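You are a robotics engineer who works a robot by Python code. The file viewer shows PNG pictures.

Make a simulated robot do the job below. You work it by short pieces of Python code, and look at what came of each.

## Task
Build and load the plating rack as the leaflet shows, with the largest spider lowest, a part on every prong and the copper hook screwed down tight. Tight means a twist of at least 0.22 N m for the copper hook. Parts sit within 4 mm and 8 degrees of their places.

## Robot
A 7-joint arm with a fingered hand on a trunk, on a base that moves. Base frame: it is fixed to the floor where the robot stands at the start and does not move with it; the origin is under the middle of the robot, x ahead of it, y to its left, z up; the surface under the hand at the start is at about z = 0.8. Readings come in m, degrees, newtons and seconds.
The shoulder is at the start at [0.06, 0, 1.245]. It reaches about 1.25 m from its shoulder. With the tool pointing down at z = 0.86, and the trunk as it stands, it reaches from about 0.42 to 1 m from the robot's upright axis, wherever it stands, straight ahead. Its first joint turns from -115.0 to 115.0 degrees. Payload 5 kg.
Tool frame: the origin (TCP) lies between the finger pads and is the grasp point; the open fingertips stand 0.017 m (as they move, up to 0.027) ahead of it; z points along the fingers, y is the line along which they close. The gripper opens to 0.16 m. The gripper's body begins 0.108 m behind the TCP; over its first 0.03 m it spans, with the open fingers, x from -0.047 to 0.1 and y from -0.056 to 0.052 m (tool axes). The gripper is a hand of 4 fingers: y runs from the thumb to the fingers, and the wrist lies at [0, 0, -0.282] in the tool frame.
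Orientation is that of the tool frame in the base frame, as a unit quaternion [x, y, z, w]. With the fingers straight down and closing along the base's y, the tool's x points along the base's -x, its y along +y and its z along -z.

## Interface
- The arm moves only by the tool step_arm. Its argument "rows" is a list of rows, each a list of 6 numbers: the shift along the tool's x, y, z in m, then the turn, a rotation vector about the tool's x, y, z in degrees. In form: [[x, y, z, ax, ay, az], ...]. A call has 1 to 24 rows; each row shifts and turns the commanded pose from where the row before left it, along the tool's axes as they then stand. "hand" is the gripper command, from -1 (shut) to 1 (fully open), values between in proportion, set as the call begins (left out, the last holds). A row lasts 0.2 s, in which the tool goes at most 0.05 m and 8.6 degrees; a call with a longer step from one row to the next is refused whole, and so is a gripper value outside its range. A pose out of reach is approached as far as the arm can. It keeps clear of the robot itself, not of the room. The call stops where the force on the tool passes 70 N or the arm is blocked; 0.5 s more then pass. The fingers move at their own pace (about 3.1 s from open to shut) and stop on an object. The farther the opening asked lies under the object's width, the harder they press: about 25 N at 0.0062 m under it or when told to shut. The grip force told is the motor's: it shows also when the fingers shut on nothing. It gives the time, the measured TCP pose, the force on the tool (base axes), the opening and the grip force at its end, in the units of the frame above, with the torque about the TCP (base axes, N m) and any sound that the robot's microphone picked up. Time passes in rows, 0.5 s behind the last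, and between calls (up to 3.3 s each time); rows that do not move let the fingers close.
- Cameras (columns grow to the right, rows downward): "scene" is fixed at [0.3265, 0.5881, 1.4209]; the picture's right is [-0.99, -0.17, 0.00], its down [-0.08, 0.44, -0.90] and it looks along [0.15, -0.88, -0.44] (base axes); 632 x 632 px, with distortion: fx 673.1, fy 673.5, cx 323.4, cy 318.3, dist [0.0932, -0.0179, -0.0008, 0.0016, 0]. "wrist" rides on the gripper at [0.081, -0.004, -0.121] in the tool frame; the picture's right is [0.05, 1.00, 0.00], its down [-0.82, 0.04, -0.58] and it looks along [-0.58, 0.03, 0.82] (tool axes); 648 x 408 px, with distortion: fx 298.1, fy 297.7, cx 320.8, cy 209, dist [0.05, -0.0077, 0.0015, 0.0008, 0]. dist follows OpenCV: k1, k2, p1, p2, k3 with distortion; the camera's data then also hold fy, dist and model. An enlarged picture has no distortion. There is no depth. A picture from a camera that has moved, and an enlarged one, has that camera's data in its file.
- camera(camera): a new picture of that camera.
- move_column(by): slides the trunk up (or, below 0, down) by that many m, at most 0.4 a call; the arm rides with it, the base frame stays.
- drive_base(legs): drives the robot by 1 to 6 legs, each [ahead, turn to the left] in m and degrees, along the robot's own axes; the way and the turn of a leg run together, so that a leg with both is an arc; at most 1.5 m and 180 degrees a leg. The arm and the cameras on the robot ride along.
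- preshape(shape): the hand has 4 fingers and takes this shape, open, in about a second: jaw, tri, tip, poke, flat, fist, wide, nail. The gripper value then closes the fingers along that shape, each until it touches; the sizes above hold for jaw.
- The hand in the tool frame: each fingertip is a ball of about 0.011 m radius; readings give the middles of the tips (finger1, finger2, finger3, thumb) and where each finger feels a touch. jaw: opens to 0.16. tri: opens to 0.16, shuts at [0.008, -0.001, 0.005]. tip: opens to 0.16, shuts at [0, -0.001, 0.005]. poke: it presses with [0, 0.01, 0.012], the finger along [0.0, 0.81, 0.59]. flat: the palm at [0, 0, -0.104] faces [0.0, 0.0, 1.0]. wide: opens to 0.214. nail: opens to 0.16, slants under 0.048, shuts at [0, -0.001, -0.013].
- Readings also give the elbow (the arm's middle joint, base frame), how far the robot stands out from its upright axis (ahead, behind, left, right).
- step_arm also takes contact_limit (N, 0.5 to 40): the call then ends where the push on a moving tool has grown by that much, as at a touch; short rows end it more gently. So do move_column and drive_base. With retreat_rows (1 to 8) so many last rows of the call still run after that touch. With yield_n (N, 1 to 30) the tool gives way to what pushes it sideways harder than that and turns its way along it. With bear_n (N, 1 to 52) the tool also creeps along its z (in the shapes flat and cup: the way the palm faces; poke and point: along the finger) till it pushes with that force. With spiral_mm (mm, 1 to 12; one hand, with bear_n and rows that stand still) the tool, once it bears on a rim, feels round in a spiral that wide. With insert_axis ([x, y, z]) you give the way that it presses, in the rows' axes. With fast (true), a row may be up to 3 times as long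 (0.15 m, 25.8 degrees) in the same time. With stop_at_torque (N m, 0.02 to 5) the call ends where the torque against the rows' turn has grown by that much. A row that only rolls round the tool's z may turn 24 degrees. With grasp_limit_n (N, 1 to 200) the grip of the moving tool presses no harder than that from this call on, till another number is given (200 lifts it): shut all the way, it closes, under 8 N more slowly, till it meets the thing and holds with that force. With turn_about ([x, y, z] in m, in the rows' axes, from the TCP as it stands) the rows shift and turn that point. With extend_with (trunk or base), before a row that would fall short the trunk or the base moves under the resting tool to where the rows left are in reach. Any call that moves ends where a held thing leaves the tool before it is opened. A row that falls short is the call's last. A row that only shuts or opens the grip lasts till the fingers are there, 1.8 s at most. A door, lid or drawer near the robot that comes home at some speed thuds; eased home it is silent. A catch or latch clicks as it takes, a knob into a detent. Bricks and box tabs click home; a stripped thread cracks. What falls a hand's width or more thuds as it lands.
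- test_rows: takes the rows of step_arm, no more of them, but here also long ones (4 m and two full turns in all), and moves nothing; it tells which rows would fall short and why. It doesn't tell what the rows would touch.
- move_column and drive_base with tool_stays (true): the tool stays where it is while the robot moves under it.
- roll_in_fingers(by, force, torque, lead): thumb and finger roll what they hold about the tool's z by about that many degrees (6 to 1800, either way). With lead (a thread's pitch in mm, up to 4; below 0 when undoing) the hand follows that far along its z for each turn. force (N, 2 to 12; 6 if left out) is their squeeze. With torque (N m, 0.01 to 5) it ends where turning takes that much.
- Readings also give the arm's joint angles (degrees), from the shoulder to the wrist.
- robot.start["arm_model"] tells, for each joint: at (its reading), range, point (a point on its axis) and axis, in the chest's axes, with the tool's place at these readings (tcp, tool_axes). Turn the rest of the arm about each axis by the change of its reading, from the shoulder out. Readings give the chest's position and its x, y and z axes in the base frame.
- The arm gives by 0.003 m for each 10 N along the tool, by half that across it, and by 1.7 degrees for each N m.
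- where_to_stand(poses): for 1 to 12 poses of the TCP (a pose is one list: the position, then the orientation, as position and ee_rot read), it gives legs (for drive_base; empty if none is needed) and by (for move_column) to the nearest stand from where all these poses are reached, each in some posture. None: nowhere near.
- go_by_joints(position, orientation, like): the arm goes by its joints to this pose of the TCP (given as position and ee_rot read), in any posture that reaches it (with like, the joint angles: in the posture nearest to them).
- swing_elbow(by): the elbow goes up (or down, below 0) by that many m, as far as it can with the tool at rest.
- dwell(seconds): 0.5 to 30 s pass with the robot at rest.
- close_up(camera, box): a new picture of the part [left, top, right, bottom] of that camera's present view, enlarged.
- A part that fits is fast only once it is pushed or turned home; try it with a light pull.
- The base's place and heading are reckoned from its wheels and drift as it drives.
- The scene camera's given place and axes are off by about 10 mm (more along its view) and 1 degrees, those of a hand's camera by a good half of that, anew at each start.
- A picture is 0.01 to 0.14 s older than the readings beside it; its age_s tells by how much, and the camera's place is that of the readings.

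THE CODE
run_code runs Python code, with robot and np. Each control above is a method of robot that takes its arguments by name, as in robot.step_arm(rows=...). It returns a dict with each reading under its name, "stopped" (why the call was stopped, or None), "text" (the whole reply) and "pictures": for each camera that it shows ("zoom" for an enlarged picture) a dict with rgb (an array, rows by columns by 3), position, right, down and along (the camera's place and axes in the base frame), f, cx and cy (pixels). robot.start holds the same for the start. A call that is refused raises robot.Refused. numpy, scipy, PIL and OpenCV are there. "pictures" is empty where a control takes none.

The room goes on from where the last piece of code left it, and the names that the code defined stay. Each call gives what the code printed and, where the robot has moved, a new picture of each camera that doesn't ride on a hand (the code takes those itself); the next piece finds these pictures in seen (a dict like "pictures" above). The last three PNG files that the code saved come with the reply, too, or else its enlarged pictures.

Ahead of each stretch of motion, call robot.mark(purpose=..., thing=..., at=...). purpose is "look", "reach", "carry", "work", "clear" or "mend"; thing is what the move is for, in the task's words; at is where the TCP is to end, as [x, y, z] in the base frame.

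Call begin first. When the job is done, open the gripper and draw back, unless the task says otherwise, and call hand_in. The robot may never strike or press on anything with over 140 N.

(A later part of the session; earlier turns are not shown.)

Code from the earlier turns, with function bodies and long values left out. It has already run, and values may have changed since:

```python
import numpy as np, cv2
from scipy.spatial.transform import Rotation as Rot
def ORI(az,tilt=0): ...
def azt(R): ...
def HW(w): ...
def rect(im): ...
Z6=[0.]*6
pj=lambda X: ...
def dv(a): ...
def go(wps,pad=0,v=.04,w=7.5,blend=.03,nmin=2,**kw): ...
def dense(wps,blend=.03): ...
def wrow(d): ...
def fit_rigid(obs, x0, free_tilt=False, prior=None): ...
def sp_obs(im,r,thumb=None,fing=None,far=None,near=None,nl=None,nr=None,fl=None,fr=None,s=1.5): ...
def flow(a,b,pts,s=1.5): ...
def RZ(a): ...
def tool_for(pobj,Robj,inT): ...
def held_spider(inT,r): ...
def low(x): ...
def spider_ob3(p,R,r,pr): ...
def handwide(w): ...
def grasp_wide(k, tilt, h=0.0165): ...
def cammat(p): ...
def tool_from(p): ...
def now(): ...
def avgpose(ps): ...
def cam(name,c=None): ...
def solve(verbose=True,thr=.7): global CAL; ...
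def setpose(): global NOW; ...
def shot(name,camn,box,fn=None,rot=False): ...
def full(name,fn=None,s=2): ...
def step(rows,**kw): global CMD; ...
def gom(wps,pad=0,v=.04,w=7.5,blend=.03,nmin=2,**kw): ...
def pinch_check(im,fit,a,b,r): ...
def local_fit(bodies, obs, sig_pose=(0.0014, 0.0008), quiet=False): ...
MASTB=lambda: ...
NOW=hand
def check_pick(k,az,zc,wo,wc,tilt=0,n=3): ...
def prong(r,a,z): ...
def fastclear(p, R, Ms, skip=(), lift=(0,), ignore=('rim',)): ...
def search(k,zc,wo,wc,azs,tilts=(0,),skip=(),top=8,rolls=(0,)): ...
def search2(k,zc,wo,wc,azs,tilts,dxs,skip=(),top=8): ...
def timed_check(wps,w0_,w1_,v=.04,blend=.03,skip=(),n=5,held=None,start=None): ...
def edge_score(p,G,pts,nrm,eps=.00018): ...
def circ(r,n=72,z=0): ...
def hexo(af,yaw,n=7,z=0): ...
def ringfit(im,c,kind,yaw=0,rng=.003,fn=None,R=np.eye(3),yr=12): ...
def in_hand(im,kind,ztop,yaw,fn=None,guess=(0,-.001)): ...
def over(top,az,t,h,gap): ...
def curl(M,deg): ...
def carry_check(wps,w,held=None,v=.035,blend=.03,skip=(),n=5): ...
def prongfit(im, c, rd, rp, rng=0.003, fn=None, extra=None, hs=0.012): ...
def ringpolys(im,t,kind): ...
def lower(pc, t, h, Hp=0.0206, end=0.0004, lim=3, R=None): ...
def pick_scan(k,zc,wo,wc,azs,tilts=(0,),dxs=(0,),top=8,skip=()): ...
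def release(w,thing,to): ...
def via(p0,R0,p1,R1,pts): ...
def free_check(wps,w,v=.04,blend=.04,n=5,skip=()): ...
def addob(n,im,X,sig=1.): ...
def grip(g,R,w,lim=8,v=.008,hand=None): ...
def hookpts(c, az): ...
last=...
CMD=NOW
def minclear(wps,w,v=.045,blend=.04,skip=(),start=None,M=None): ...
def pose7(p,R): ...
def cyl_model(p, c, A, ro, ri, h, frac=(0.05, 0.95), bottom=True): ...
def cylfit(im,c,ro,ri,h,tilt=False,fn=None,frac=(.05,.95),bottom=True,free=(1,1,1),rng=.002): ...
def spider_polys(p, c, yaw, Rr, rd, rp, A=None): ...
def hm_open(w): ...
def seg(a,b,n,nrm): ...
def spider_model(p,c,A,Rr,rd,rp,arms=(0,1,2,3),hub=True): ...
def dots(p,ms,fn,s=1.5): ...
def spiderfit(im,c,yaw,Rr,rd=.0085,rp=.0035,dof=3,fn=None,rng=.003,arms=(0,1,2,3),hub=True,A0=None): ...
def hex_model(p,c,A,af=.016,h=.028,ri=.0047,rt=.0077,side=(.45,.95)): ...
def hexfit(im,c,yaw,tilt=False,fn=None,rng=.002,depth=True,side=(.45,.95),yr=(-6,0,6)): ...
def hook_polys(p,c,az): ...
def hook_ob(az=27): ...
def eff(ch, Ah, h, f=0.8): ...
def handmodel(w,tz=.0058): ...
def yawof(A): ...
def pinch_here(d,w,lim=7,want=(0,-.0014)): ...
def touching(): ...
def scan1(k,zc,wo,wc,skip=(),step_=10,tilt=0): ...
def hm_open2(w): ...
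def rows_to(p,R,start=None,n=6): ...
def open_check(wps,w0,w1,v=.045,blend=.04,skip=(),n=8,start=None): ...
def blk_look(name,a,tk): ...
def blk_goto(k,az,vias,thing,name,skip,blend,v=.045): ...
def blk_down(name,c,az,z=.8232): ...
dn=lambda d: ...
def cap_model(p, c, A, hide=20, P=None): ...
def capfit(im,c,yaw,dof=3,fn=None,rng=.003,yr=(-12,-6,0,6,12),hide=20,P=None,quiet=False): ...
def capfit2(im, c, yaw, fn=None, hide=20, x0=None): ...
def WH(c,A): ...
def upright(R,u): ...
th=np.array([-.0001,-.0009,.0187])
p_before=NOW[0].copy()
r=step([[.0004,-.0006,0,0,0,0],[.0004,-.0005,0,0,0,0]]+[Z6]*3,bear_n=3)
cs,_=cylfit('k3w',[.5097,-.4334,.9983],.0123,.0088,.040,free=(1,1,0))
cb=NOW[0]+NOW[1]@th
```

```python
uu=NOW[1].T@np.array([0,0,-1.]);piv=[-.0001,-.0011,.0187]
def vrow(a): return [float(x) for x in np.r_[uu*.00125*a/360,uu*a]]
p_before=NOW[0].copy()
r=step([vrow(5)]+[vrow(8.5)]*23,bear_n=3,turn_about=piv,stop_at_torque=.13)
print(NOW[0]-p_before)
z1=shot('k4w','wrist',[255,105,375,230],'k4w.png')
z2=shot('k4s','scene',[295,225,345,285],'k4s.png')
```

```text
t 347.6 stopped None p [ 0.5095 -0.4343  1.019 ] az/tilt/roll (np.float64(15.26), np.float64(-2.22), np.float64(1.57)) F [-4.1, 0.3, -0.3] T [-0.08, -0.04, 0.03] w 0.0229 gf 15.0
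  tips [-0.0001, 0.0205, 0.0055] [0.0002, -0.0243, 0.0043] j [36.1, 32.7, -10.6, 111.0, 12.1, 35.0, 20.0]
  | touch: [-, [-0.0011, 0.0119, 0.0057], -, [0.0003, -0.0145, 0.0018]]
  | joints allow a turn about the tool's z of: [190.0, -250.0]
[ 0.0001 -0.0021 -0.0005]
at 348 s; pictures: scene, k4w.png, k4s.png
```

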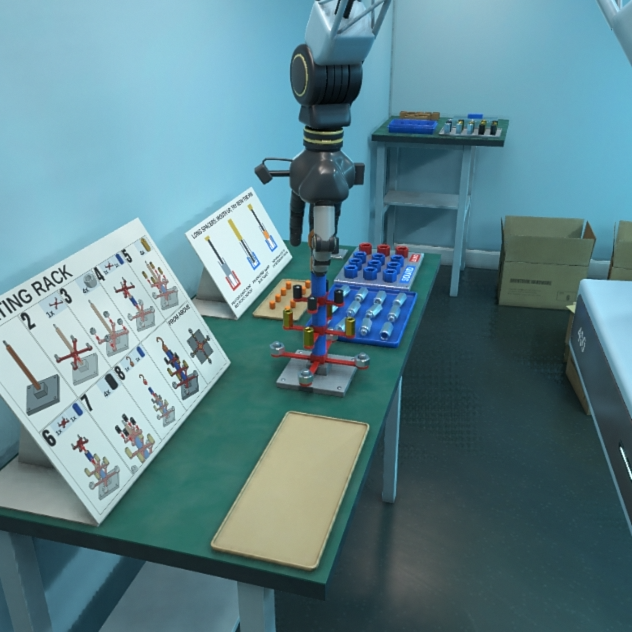

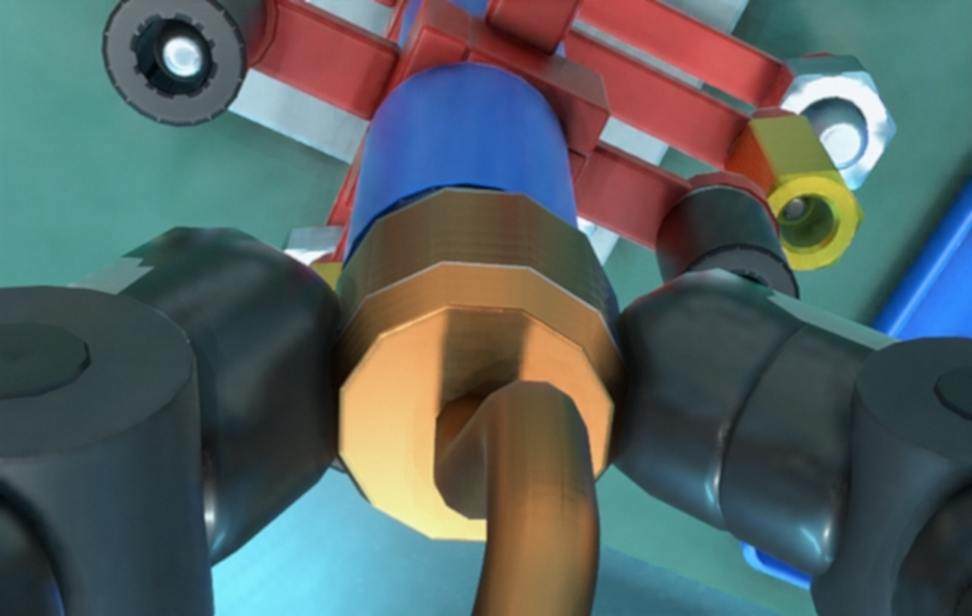

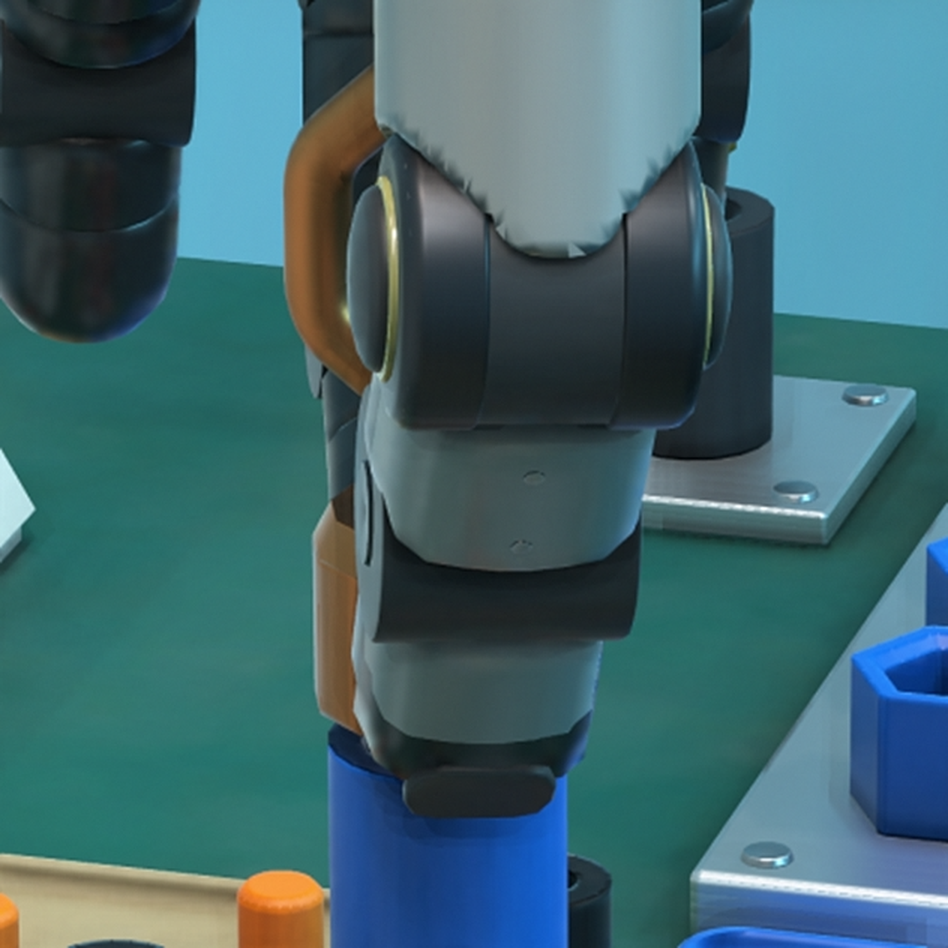

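```python
uu=NOW[1].T@np.array([0,0,-1.])
rows=[vrow(8.4) for _ in range(20)]+[vrow(6)]
d=NOW[1].T@np.array([-.0005,0,0])
for k in (0,1): rows[k][0]+=d[0];rows[k][1]+=d[1]
p_before=NOW[0].copy()
r=step(rows,bear_n=2,turn_about=piv,stop_at_torque=.15)
print(NOW[0]-p_before)
z1=shot('k5w','wrist',[255,105,375,230],'k5w.png')
z2=shot('k5s','scene',[295,225,345,285],'k5s.png')
```

```text
t 352.2 stopped None p [ 0.5106 -0.4329  1.0182] az/tilt/roll (np.float64(201.3), np.float64(-2.43), np.float64(1.97)) F [1.0, -2.0, -0.6] T [0.12, 0.02, 0.06] w 0.0239 gf 15.1
  tips [0.0006, 0.0212, 0.0056] [0.0001, -0.0228, 0.0028] j [3.7, 48.6, -55.1, 107.1, 47.2, 54.2, 167.2]
  | touch: [-, [-0.0005, 0.0132, 0.0051], -, [0.0015, -0.0144, 0.002]]
  | joints allow a turn about the tool's z of: [20.0, -360.0]
[ 0.0005  0.0014 -0.0014]
at 352 s; pictures: scene, k5w.png, k5s.png
```

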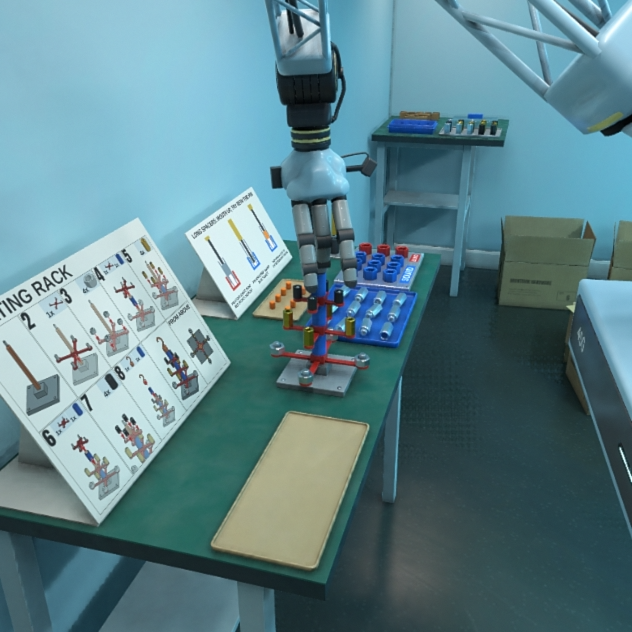

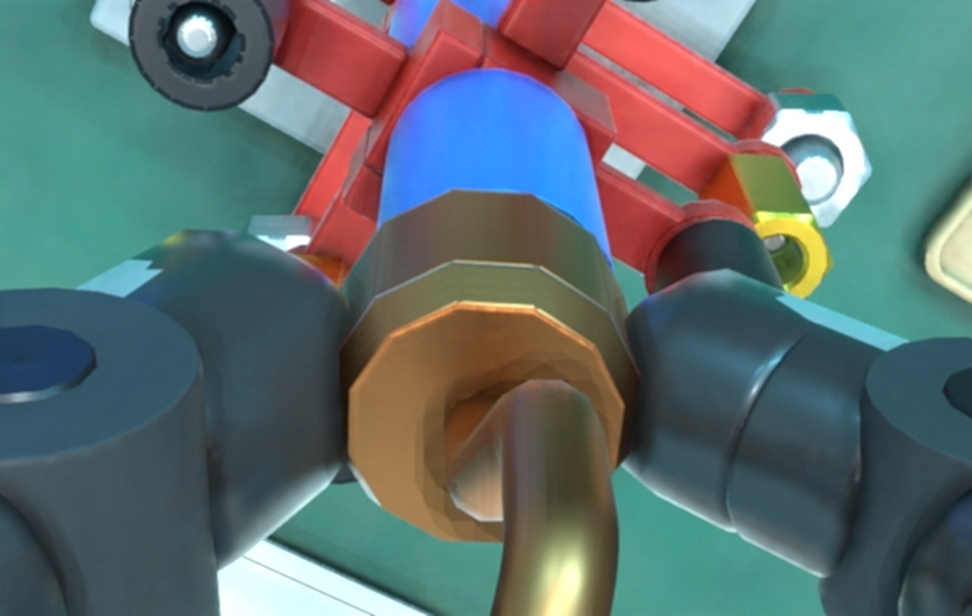

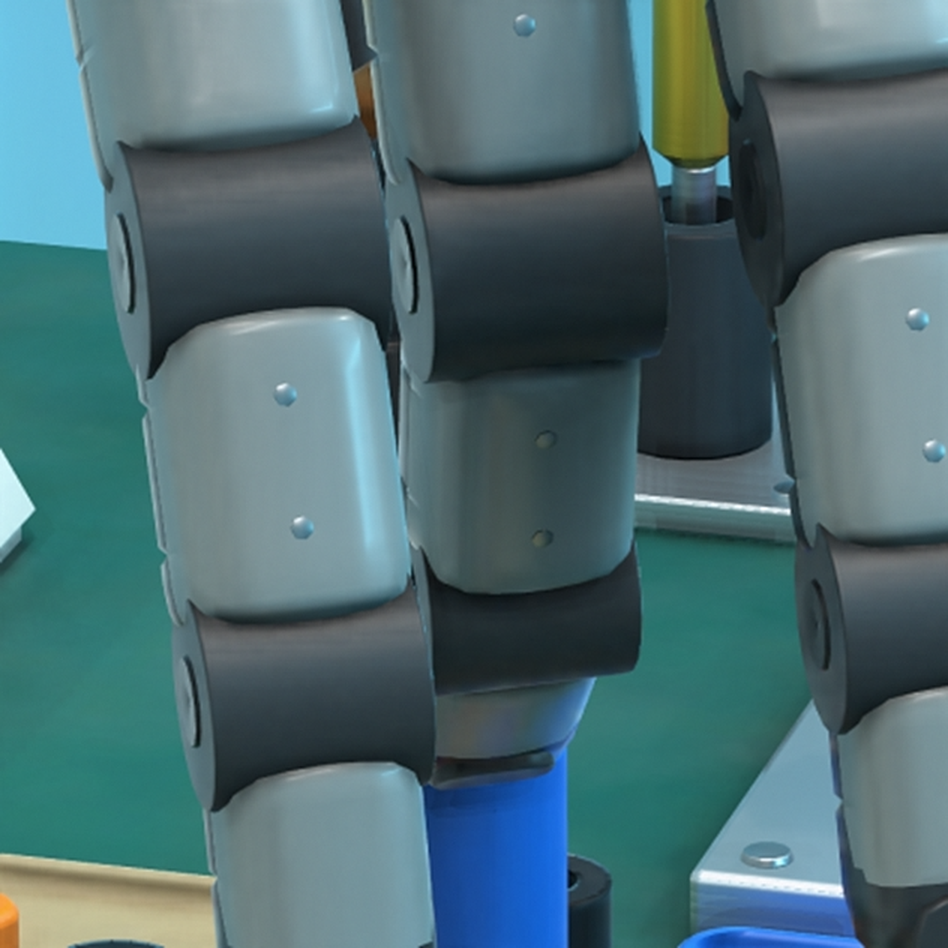

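```python
ax=NOW[0]+NOW[1]@np.array([-.0001,-.0009,.0187])+np.array([.0002,-.0005,0])
az_now=azt(NOW[1])[0]
Rn=ORI(az_now,0);pn=np.array([ax[0],ax[1],ax[2]+.0187])
print(ax,pn,az_now)
row=[float(x) for x in np.r_[NOW[1].T@(pn-NOW[0]),np.degrees(Rot.from_matrix(NOW[1].T@Rn).as_rotvec())]]
print(row)
def rolls(total,mx=24,ease=True):
    s=np.sign(total);T=abs(total)
    n=int(np.ceil(T/mx+(1 if ease else 0)));w=np.ones(n)
    if ease and n>2: w[0]=w[-1]=.5
    w=w/w.sum()*T;assert w.max()<=mx+1e-6
    return [[0,0,0,0,0,float(s*a)] for a in w]
robot.mark(purpose='work',thing='copper hook',at=[float(v) for v in pn])
r=step([Z6,row]+rolls(-390),hand=HW(.043))
z1=shot('k6w','wrist',[255,105,375,230],'k6w.png')
z2=shot('k6s','scene',[295,225,345,285],'k6s.png')
cc,A,sc=capfit('k6w',ax,az_now+15,dof=3,fn='k6d.png',rng=.003,yr=(-6,0,6))
```

```text
[ 0.5099 -0.4344  0.9992] [ 0.5099 -0.4344  1.0179] 201.38
[0.0006882884602605214, -0.0007805047567764626, 9.245007483841885e-06, 2.0150796711720003, -2.4268732915143008, 0.046561730875658965]
t 357.9 stopped None p [ 0.5093 -0.4333  1.0154] az/tilt/roll (np.float64(231.95), np.float64(-0.05), np.float64(-0.1)) F [0.2, -0.3, -0.3] T [0.0, 0.03, 0.0] w 0.045 gf 0.0
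  tips [-0.0001, 0.0317, 0.0061] [0.0003, -0.0344, 0.0046] j [74.5, 40.0, 40.0, 109.4, -36.5, 43.9, -155.7]
  | joints allow a turn about the tool's z of: [360.0, -40.0]
  meas-cmd mm [-0.6  1.1 -2.5] deg [-0.1  -0.05  0.57]
cap [ 0.5105 -0.4332  0.9992] yaw 216.2 lean [0. 0.] score 6.18 in tool [-1.09 -0.3  16.96]
at 358 s; pictures: scene, k6w.png, k6s.png, k6d.png
```

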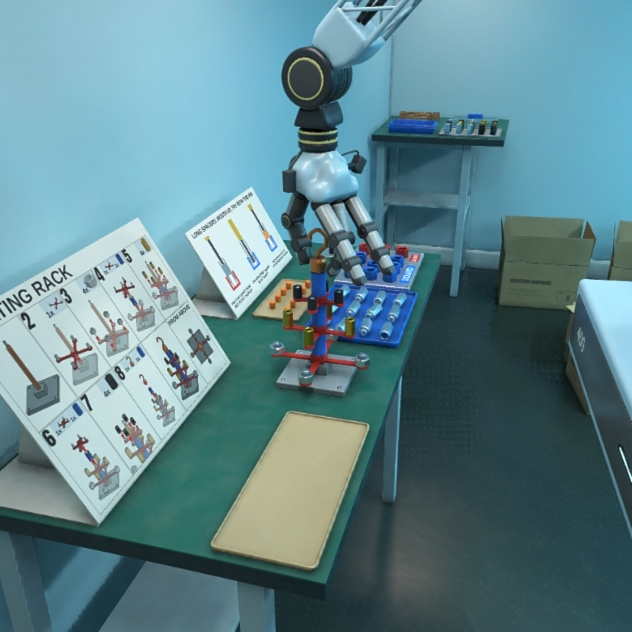

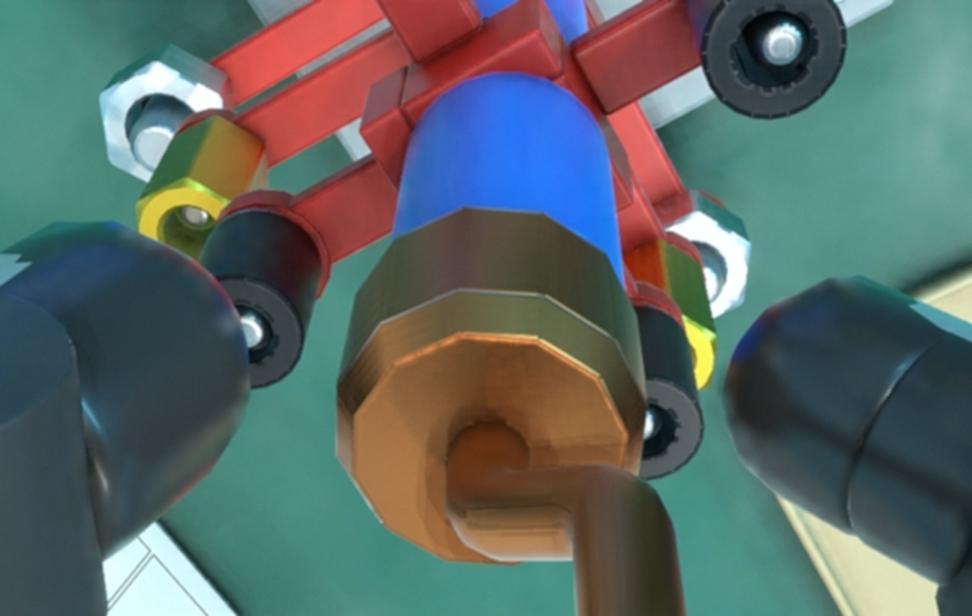

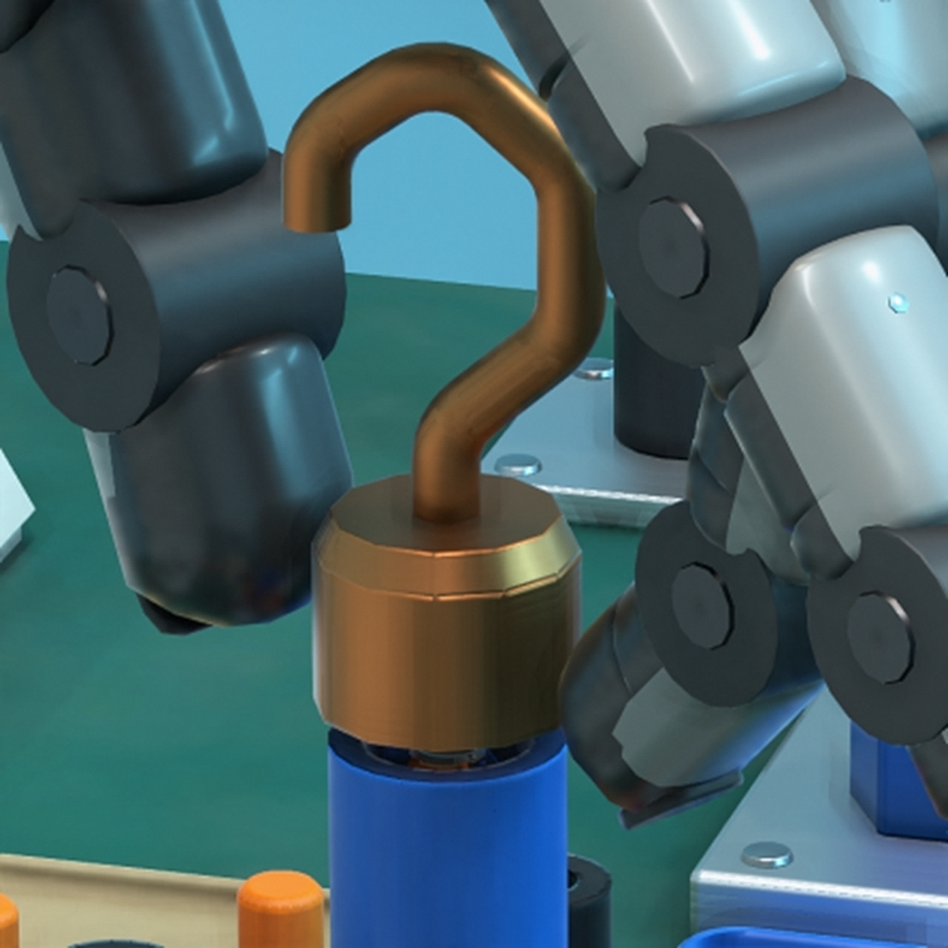

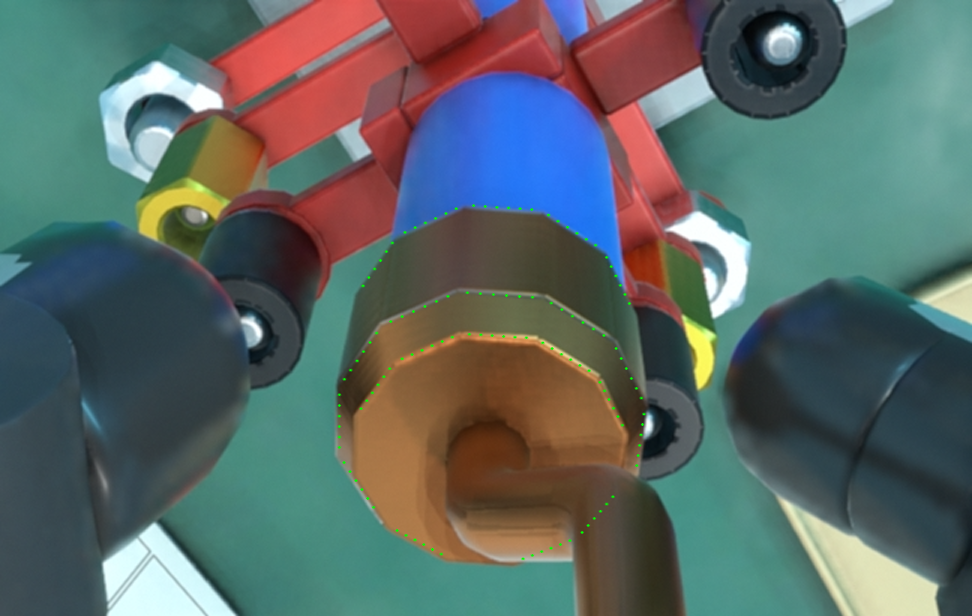

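```python
cc,A,sc=capfit('k6w',[.5097,-.4338,1.001],216.3,dof=4,rng=.002,yr=(0,))
cs,_=cylfit('k6w',[.5097,-.4334,.9983],.0123,.0088,.040,free=(1,1,1),fn='k6c.png')
print(NOW[1].T@(cs-NOW[0])*1000,NOW[0],CMD[0])
ccs,A,sc=capfit('k6s',[.5109,-.4347,1.0025],216.3,dof=3,rng=.002,yr=(0,),fn='k6e.png')
cs2,_=cylfit('k6s',[.5109,-.4347,.9983],.0123,.0088,.040,free=(1,1,0),bottom=False,frac=(.05,.4))
```

```text
cap [ 0.51   -0.4338  1.0009] yaw 215.9 lean [0. 0.] score 6.44 in tool [-0.31 -0.32 15.31]
cyl [ 0.5096 -0.4328  0.9984] x [-0.43  0.4   0.05] axis [0. 0.] score 4.62
[-0.8355  0.6456 17.7553] [ 0.5096 -0.4339  1.0162] [ 0.5099 -0.4344  1.0179]
cap [ 0.5111 -0.4326  1.0025] yaw 216.2 lean [0. 0.] score 2.32 in tool [-1.93 -0.38 13.7 ]
cyl [ 0.5107 -0.4341  0.9968] x [ 0.06 -1.61 -1.37] axis [0. 0.] score 4.62
at 358 s; pictures: k6c.png, k6e.png
```

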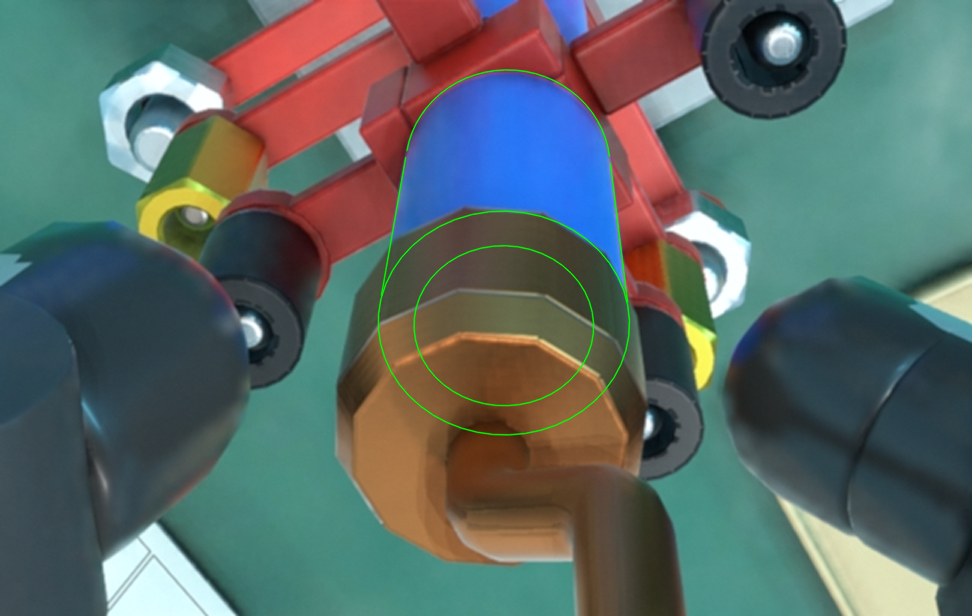

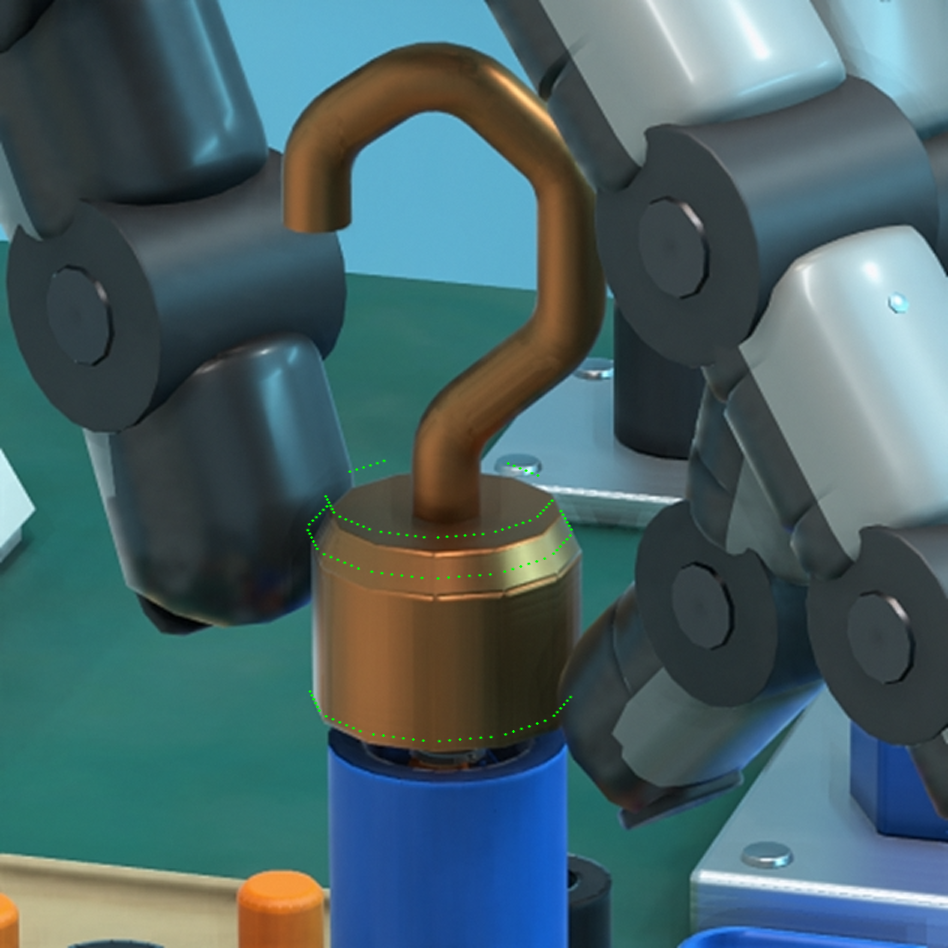

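```python
def srows(total,mx=24):
    rr=rolls(total,mx)
    for x in rr: x[2]=.00125*x[5]/360
    return rr
robot.mark(purpose='work',thing='copper hook',at=[.5098,-.434,1.0155])
p_before=NOW[0].copy()
rows=[[-.0003,.0004,-.0005,0,0,0],Z6]
r=step([Z6],hand=-1,grasp_limit_n=15)
try:
    r=step(srows(390),stop_at_torque=.16)
except robot.Refused as e:
    print('refused',e)
    r=step(rolls(390),stop_at_torque=.16,bear_n=1)
print(NOW[0]-p_before)
z1=shot('k7w','wrist',[255,105,375,230],'k7w.png')
z2=shot('k7s','scene',[295,225,345,285],'k7s.png')
```

```text
t 360.4 stopped None p [ 0.5096 -0.4336  1.0154] az/tilt/roll (np.float64(231.59), np.float64(0.1), np.float64(-0.05)) F [0.2, -0.3, 0.3] T [0.02, 0.02, 0.0] w 0.0237 gf 15.1
  tips [-0.0001, 0.0216, 0.007] [0.0, -0.0247, 0.0047] j [74.4, 40.0, 39.9, 109.3, -36.4, 43.9, -155.5]
  | mean force: [-0.09, -0.34, 0.03]
  | touch: [-, [-0.0007, 0.0138, 0.0064], -, [-0.0001, -0.0138, 0.0044]]
  | joints allow a turn about the tool's z of: [360.0, -40.0]
  meas-cmd mm [-0.3  0.8 -2.5] deg [ 0.05 -0.1   0.21]
t 364.6 stopped None p [ 0.5098 -0.4326  1.0147] az/tilt/roll (np.float64(201.56), np.float64(0.2), np.float64(-0.16)) F [-0.2, -1.6, -0.2] T [-0.01, 0.03, 0.02] w 0.0237 gf 14.5
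  tips [-0.0001, 0.0216, 0.007] [0.0, -0.0247, 0.0047] j [4.1, 47.0, -54.3, 109.6, 50.3, 50.8, 163.8]
  | touch: [-, [-0.0011, 0.0148, 0.0055], -, [0.0006, -0.0138, 0.0041]]
  | joints allow a turn about the tool's z of: [20.0, -360.0]
  meas-cmd mm [-0.1  1.8 -1.9] deg [-0.07 -0.25  0.18]
[ 0.0002  0.0008 -0.0006]
at 365 s; pictures: scene, k7w.png, k7s.png
```

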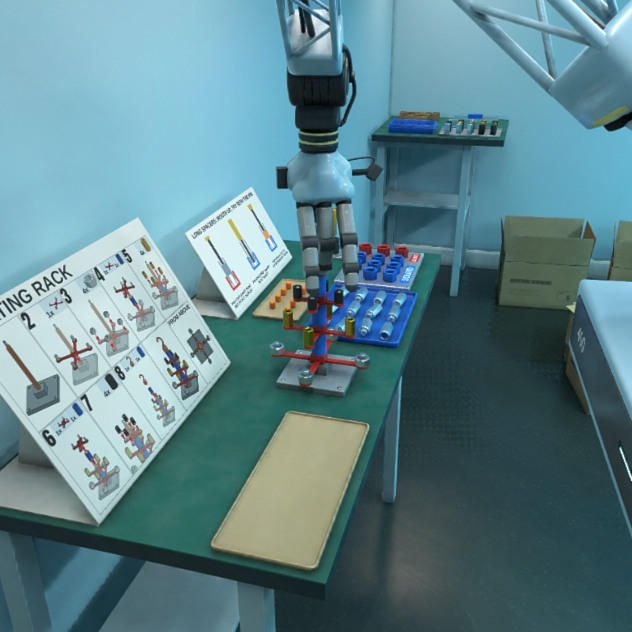

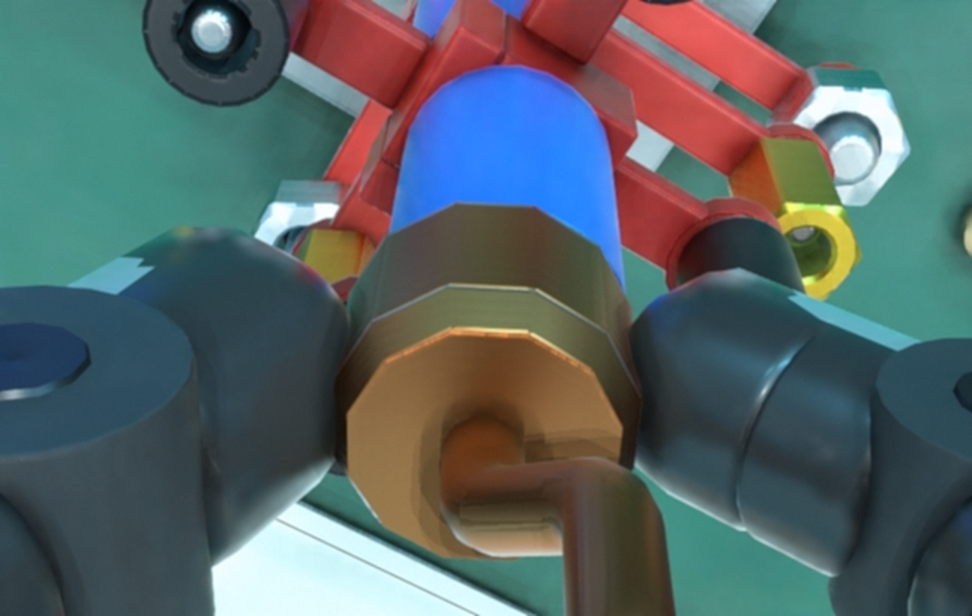

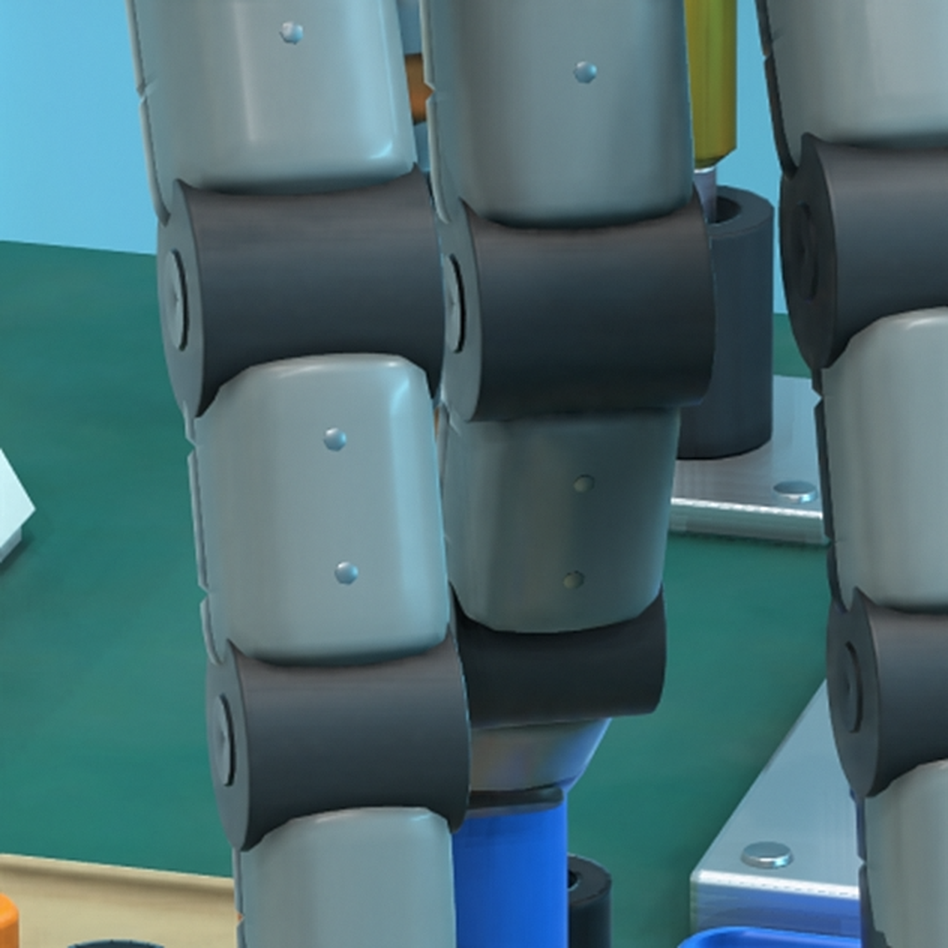

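```python
robot.mark(purpose='work',thing='copper hook',at=[.5098,-.434,1.0142])
r=step([Z6]+rolls(-360),hand=HW(.041))
z2=shot('k8s','scene',[295,225,345,285],'k8s.png')
z1=shot('k8w','wrist',[255,105,375,230])
cc,A,sc=capfit('k8w',[.5097,-.4338,.9997],186,dof=4,rng=.002,yr=(-4,0,4))
```

```text
t 369.8 stopped None p [ 0.5091 -0.4333  1.0159] az/tilt/roll (np.float64(201.79), np.float64(0.11), np.float64(-0.02)) F [0.7, 0.9, -0.4] T [-0.03, 0.03, 0.03] w 0.0407 gf 0.0
  tips [0.0009, 0.031, 0.0065] [-0.0004, -0.0327, 0.0045] j [69.3, 37.6, 32.9, 109.5, -29.9, 41.5, -130.7]
  | joints allow a turn about the tool's z of: [360.0, -70.0]
  meas-cmd mm [-0.8  1.1 -0.7] deg [ 0.02 -0.11  0.41]
cap [ 0.5098 -0.4347  1.0003] yaw 185.8 lean [0. 0.] score 6.54 in tool [ 0.57 -1.4  15.66]
at 370 s; pictures: scene, k8s.png
```

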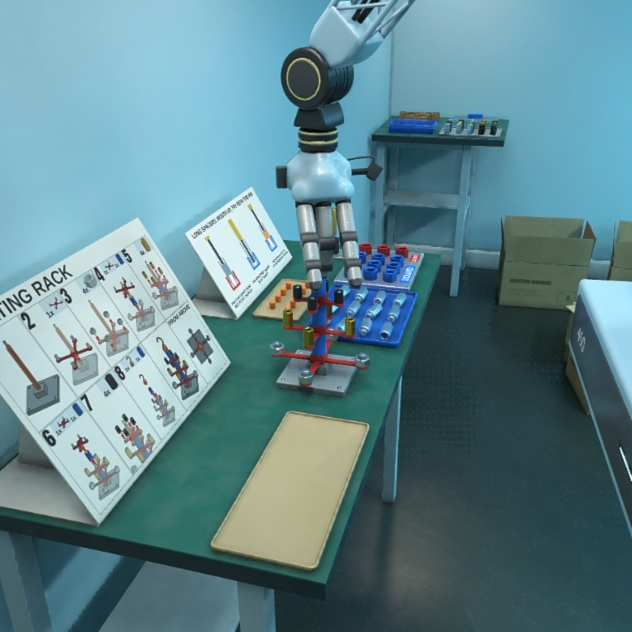

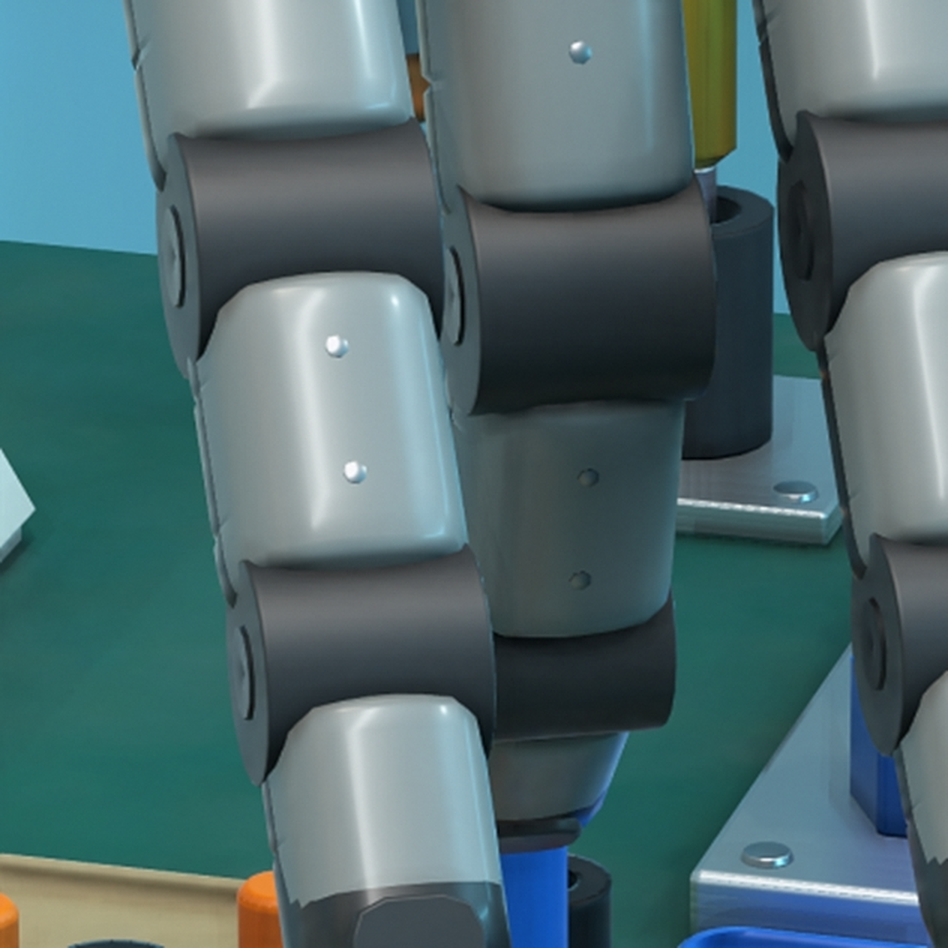

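```python
p_before=NOW[0].copy()
r=step([Z6],hand=-1,grasp_limit_n=11)
r=step(srows(360),stop_at_torque=.14)
print(NOW[0]-p_before)
z1=shot('k9w','wrist',[255,105,375,230],'k9w.png')
```

```text
t 371.3 stopped None p [ 0.5091 -0.4337  1.0156] az/tilt/roll (np.float64(201.43), np.float64(0.09), np.float64(-0.13)) F [0.1, -0.5, 0.1] T [0.03, -0.02, -0.02] w 0.025 gf 10.7
  tips [0.0002, 0.0218, 0.0059] [-0.0006, -0.0246, 0.004] j [69.2, 37.6, 32.8, 109.4, -29.8, 41.4, -130.5]
  | mean force: [0.03, 0.05, -0.08]
  | touch: [-, [0.0003, 0.0142, 0.0058], -, [-0.0001, -0.0146, 0.0039]]
  | joints allow a turn about the tool's z of: [360.0, -70.0]
  meas-cmd mm [-0.8  0.7 -1. ] deg [-0.09 -0.13  0.05]
t 375.2 stopped None p [ 0.5094 -0.4335  1.0149] az/tilt/roll (np.float64(201.32), np.float64(0.18), np.float64(-0.27)) F [-1.3, -1.0, 0.0] T [0.06, -0.02, 0.04] w 0.0236 gf 11.4
  tips [0.0, 0.0209, 0.0054] [-0.0006, -0.0246, 0.004] j [4.1, 47.0, -54.3, 109.7, 50.5, 50.6, 163.7]
  | touch: [-, [0.0007, 0.0129, 0.0065], -, [-0.0009, -0.0145, 0.0014]]
  | joints allow a turn about the tool's z of: [20.0, -360.0]
  meas-cmd mm [-0.5  0.9 -0.4] deg [-0.18 -0.27 -0.06]
[-0.0006 -0.0008 -0.0002]
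at 375 s; pictures: scene, k9w.png
```

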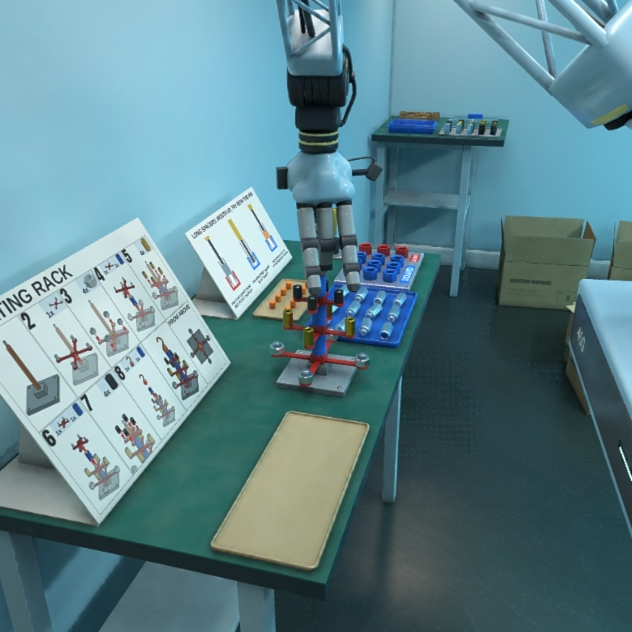

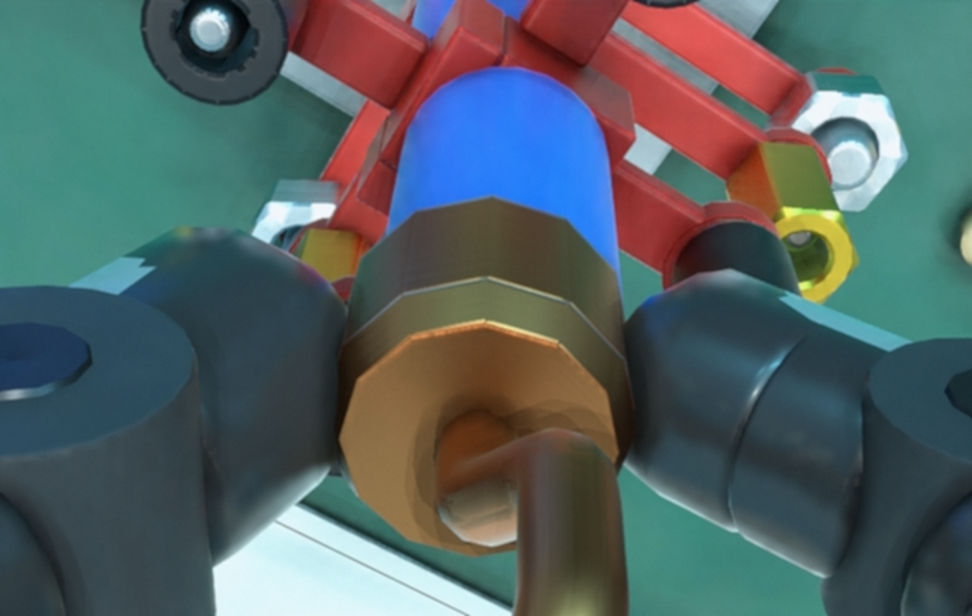

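```python
cc,A,sc=capfit('k9w',[.5097,-.4338,.999],201,dof=4,rng=.002,yr=(-4,0,4))
robot.mark(purpose='work',thing='copper hook',at=[.5098,-.434,1.014])
r=step([Z6]+rolls(-375),hand=HW(.041))
z2=shot('k10s','scene',[295,235,345,285],'k10s.png')
z1=shot('k10w','wrist',[255,105,375,230],'k10w.png')
cc,A,sc=capfit('k10w',[.5097,-.4338,.999],201,dof=4,rng=.002,yr=(-4,0,4))
```

```text
cap [ 0.5095 -0.4352  0.9996] yaw 201.6 lean [0. 0.] score 5.99 in tool [ 0.13 -1.11 16.19]
t 380.6 stopped None p [ 0.5092 -0.4345  1.0139] az/tilt/roll (np.float64(216.83), np.float64(0.29), np.float64(-0.22)) F [0.2, -0.2, -0.5] T [0.02, -0.02, -0.02] w 0.0409 gf 0.0
  tips [-0.0009, 0.0293, 0.0063] [-0.0005, -0.033, 0.0042] j [71.3, 38.6, 35.5, 109.5, -32.5, 41.9, -143.7]
  | joints allow a turn about the tool's z of: [360.0, -50.0]
  meas-cmd mm [-0.7 -0.1 -1.4] deg [-0.   -0.36  0.45]
cap [ 0.5094 -0.4354  0.9987] yaw 201.7 lean [0. 0.] score 6.54 in tool [ 0.29 -0.32 15.81]
at 381 s; pictures: scene, k10s.png, k10w.png
```

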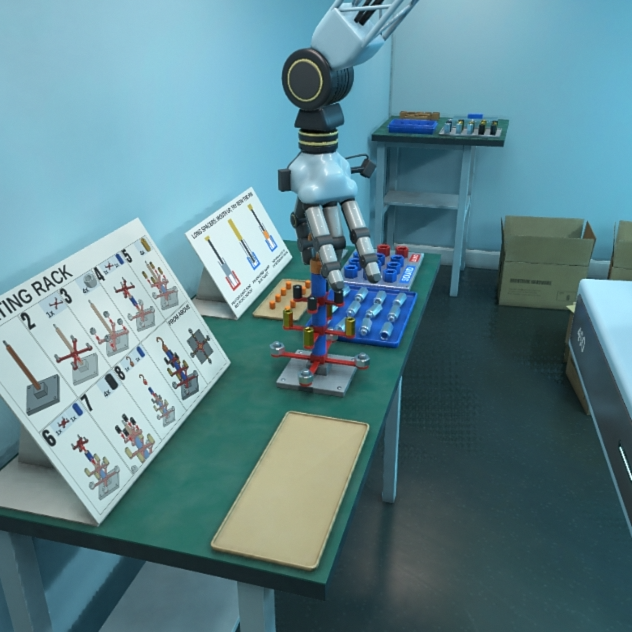

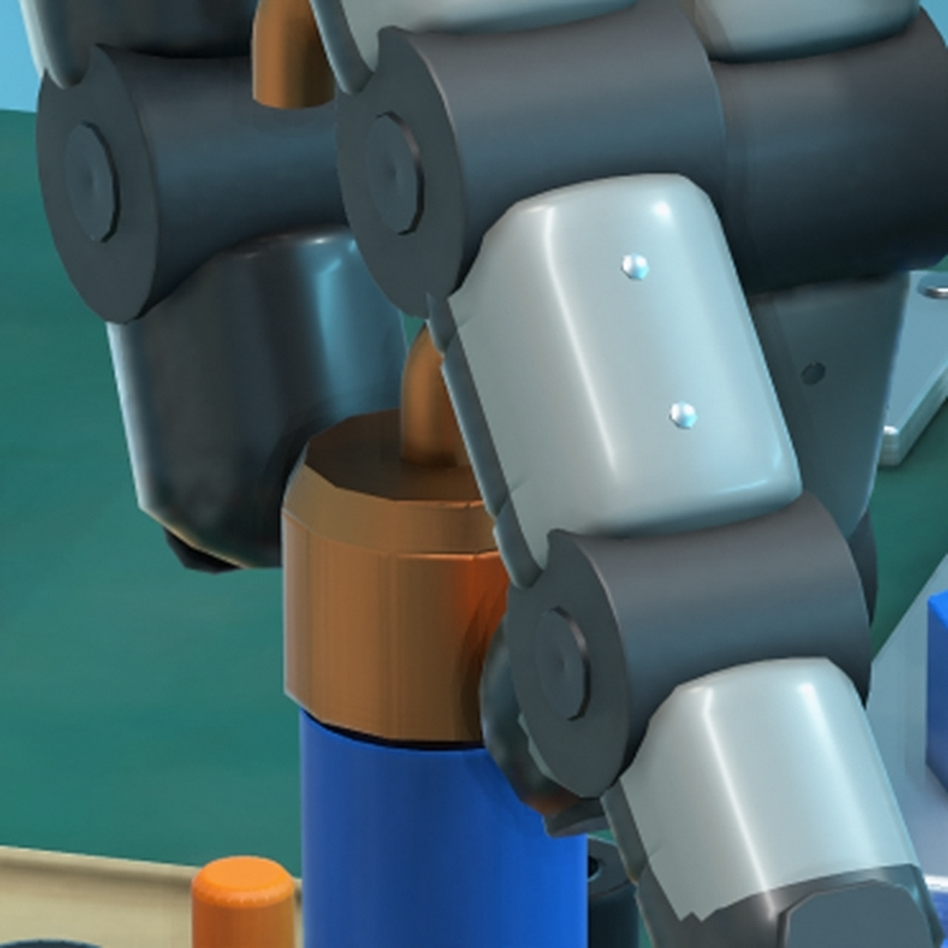

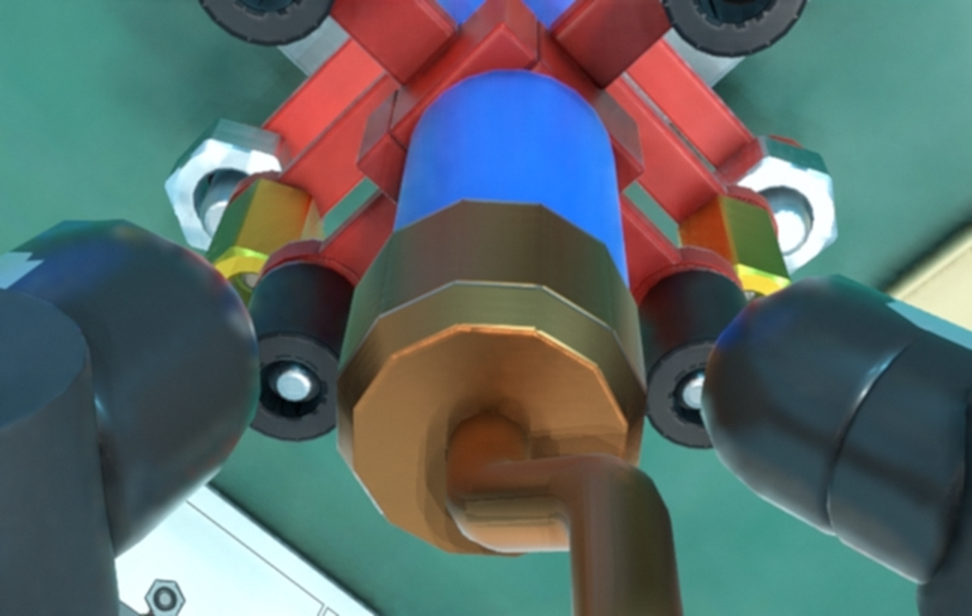

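```python
p_before=NOW[0].copy()
r=step([Z6],hand=-1,grasp_limit_n=15)
angs=[12]+[24]*10+[18]+[14]*7+[7]
print(sum(angs))
r=step([[0,0,.00125*a/360,0,0,a] for a in angs],stop_at_torque=.14)
print(NOW[0]-p_before)
z1=shot('k11w','wrist',[255,105,375,230],'k11w.png')
```

```text
t 382.3 stopped None p [ 0.5092 -0.4342  1.0134] az/tilt/roll (np.float64(216.36), np.float64(0.15), np.float64(-0.29)) F [0.9, -0.5, 0.4] T [0.03, 0.03, 0.01] w 0.0256 gf 14.7
  tips [-0.0001, 0.0216, 0.0046] [-0.0004, -0.0243, 0.0043] j [71.1, 38.6, 35.3, 109.5, -32.5, 42.0, -143.4]
  | mean force: [0.21, -0.18, 0.14]
  | touch: [-, [0.0002, 0.0141, 0.0055], -, [-0.0001, -0.0148, 0.004]]
  | joints allow a turn about the tool's z of: [360.0, -50.0]
  meas-cmd mm [-0.7  0.2 -1.9] deg [-0.15 -0.29 -0.02]
375
t 386.9 stopped None p [ 0.5103 -0.4341  1.0133] az/tilt/roll (np.float64(201.67), np.float64(0.41), np.float64(-0.31)) F [-0.1, -0.8, -0.3] T [0.0, 0.03, 0.09] w 0.0244 gf 15.4
  tips [0.0011, 0.0215, 0.0053] [0.0001, -0.0234, 0.0038] j [4.2, 47.2, -54.2, 109.6, 50.8, 50.6, 163.3]
  | touch: [-, [0.0003, 0.0132, 0.0055], -, [-0.0008, -0.0128, 0.0039]]
  | joints allow a turn about the tool's z of: [20.0, -360.0]
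  meas-cmd mm [ 0.4  0.3 -0.7] deg [-0.14 -0.49  0.3 ]
[ 0.0009  0.0007 -0.0009]
at 387 s; pictures: scene, k11w.png
```

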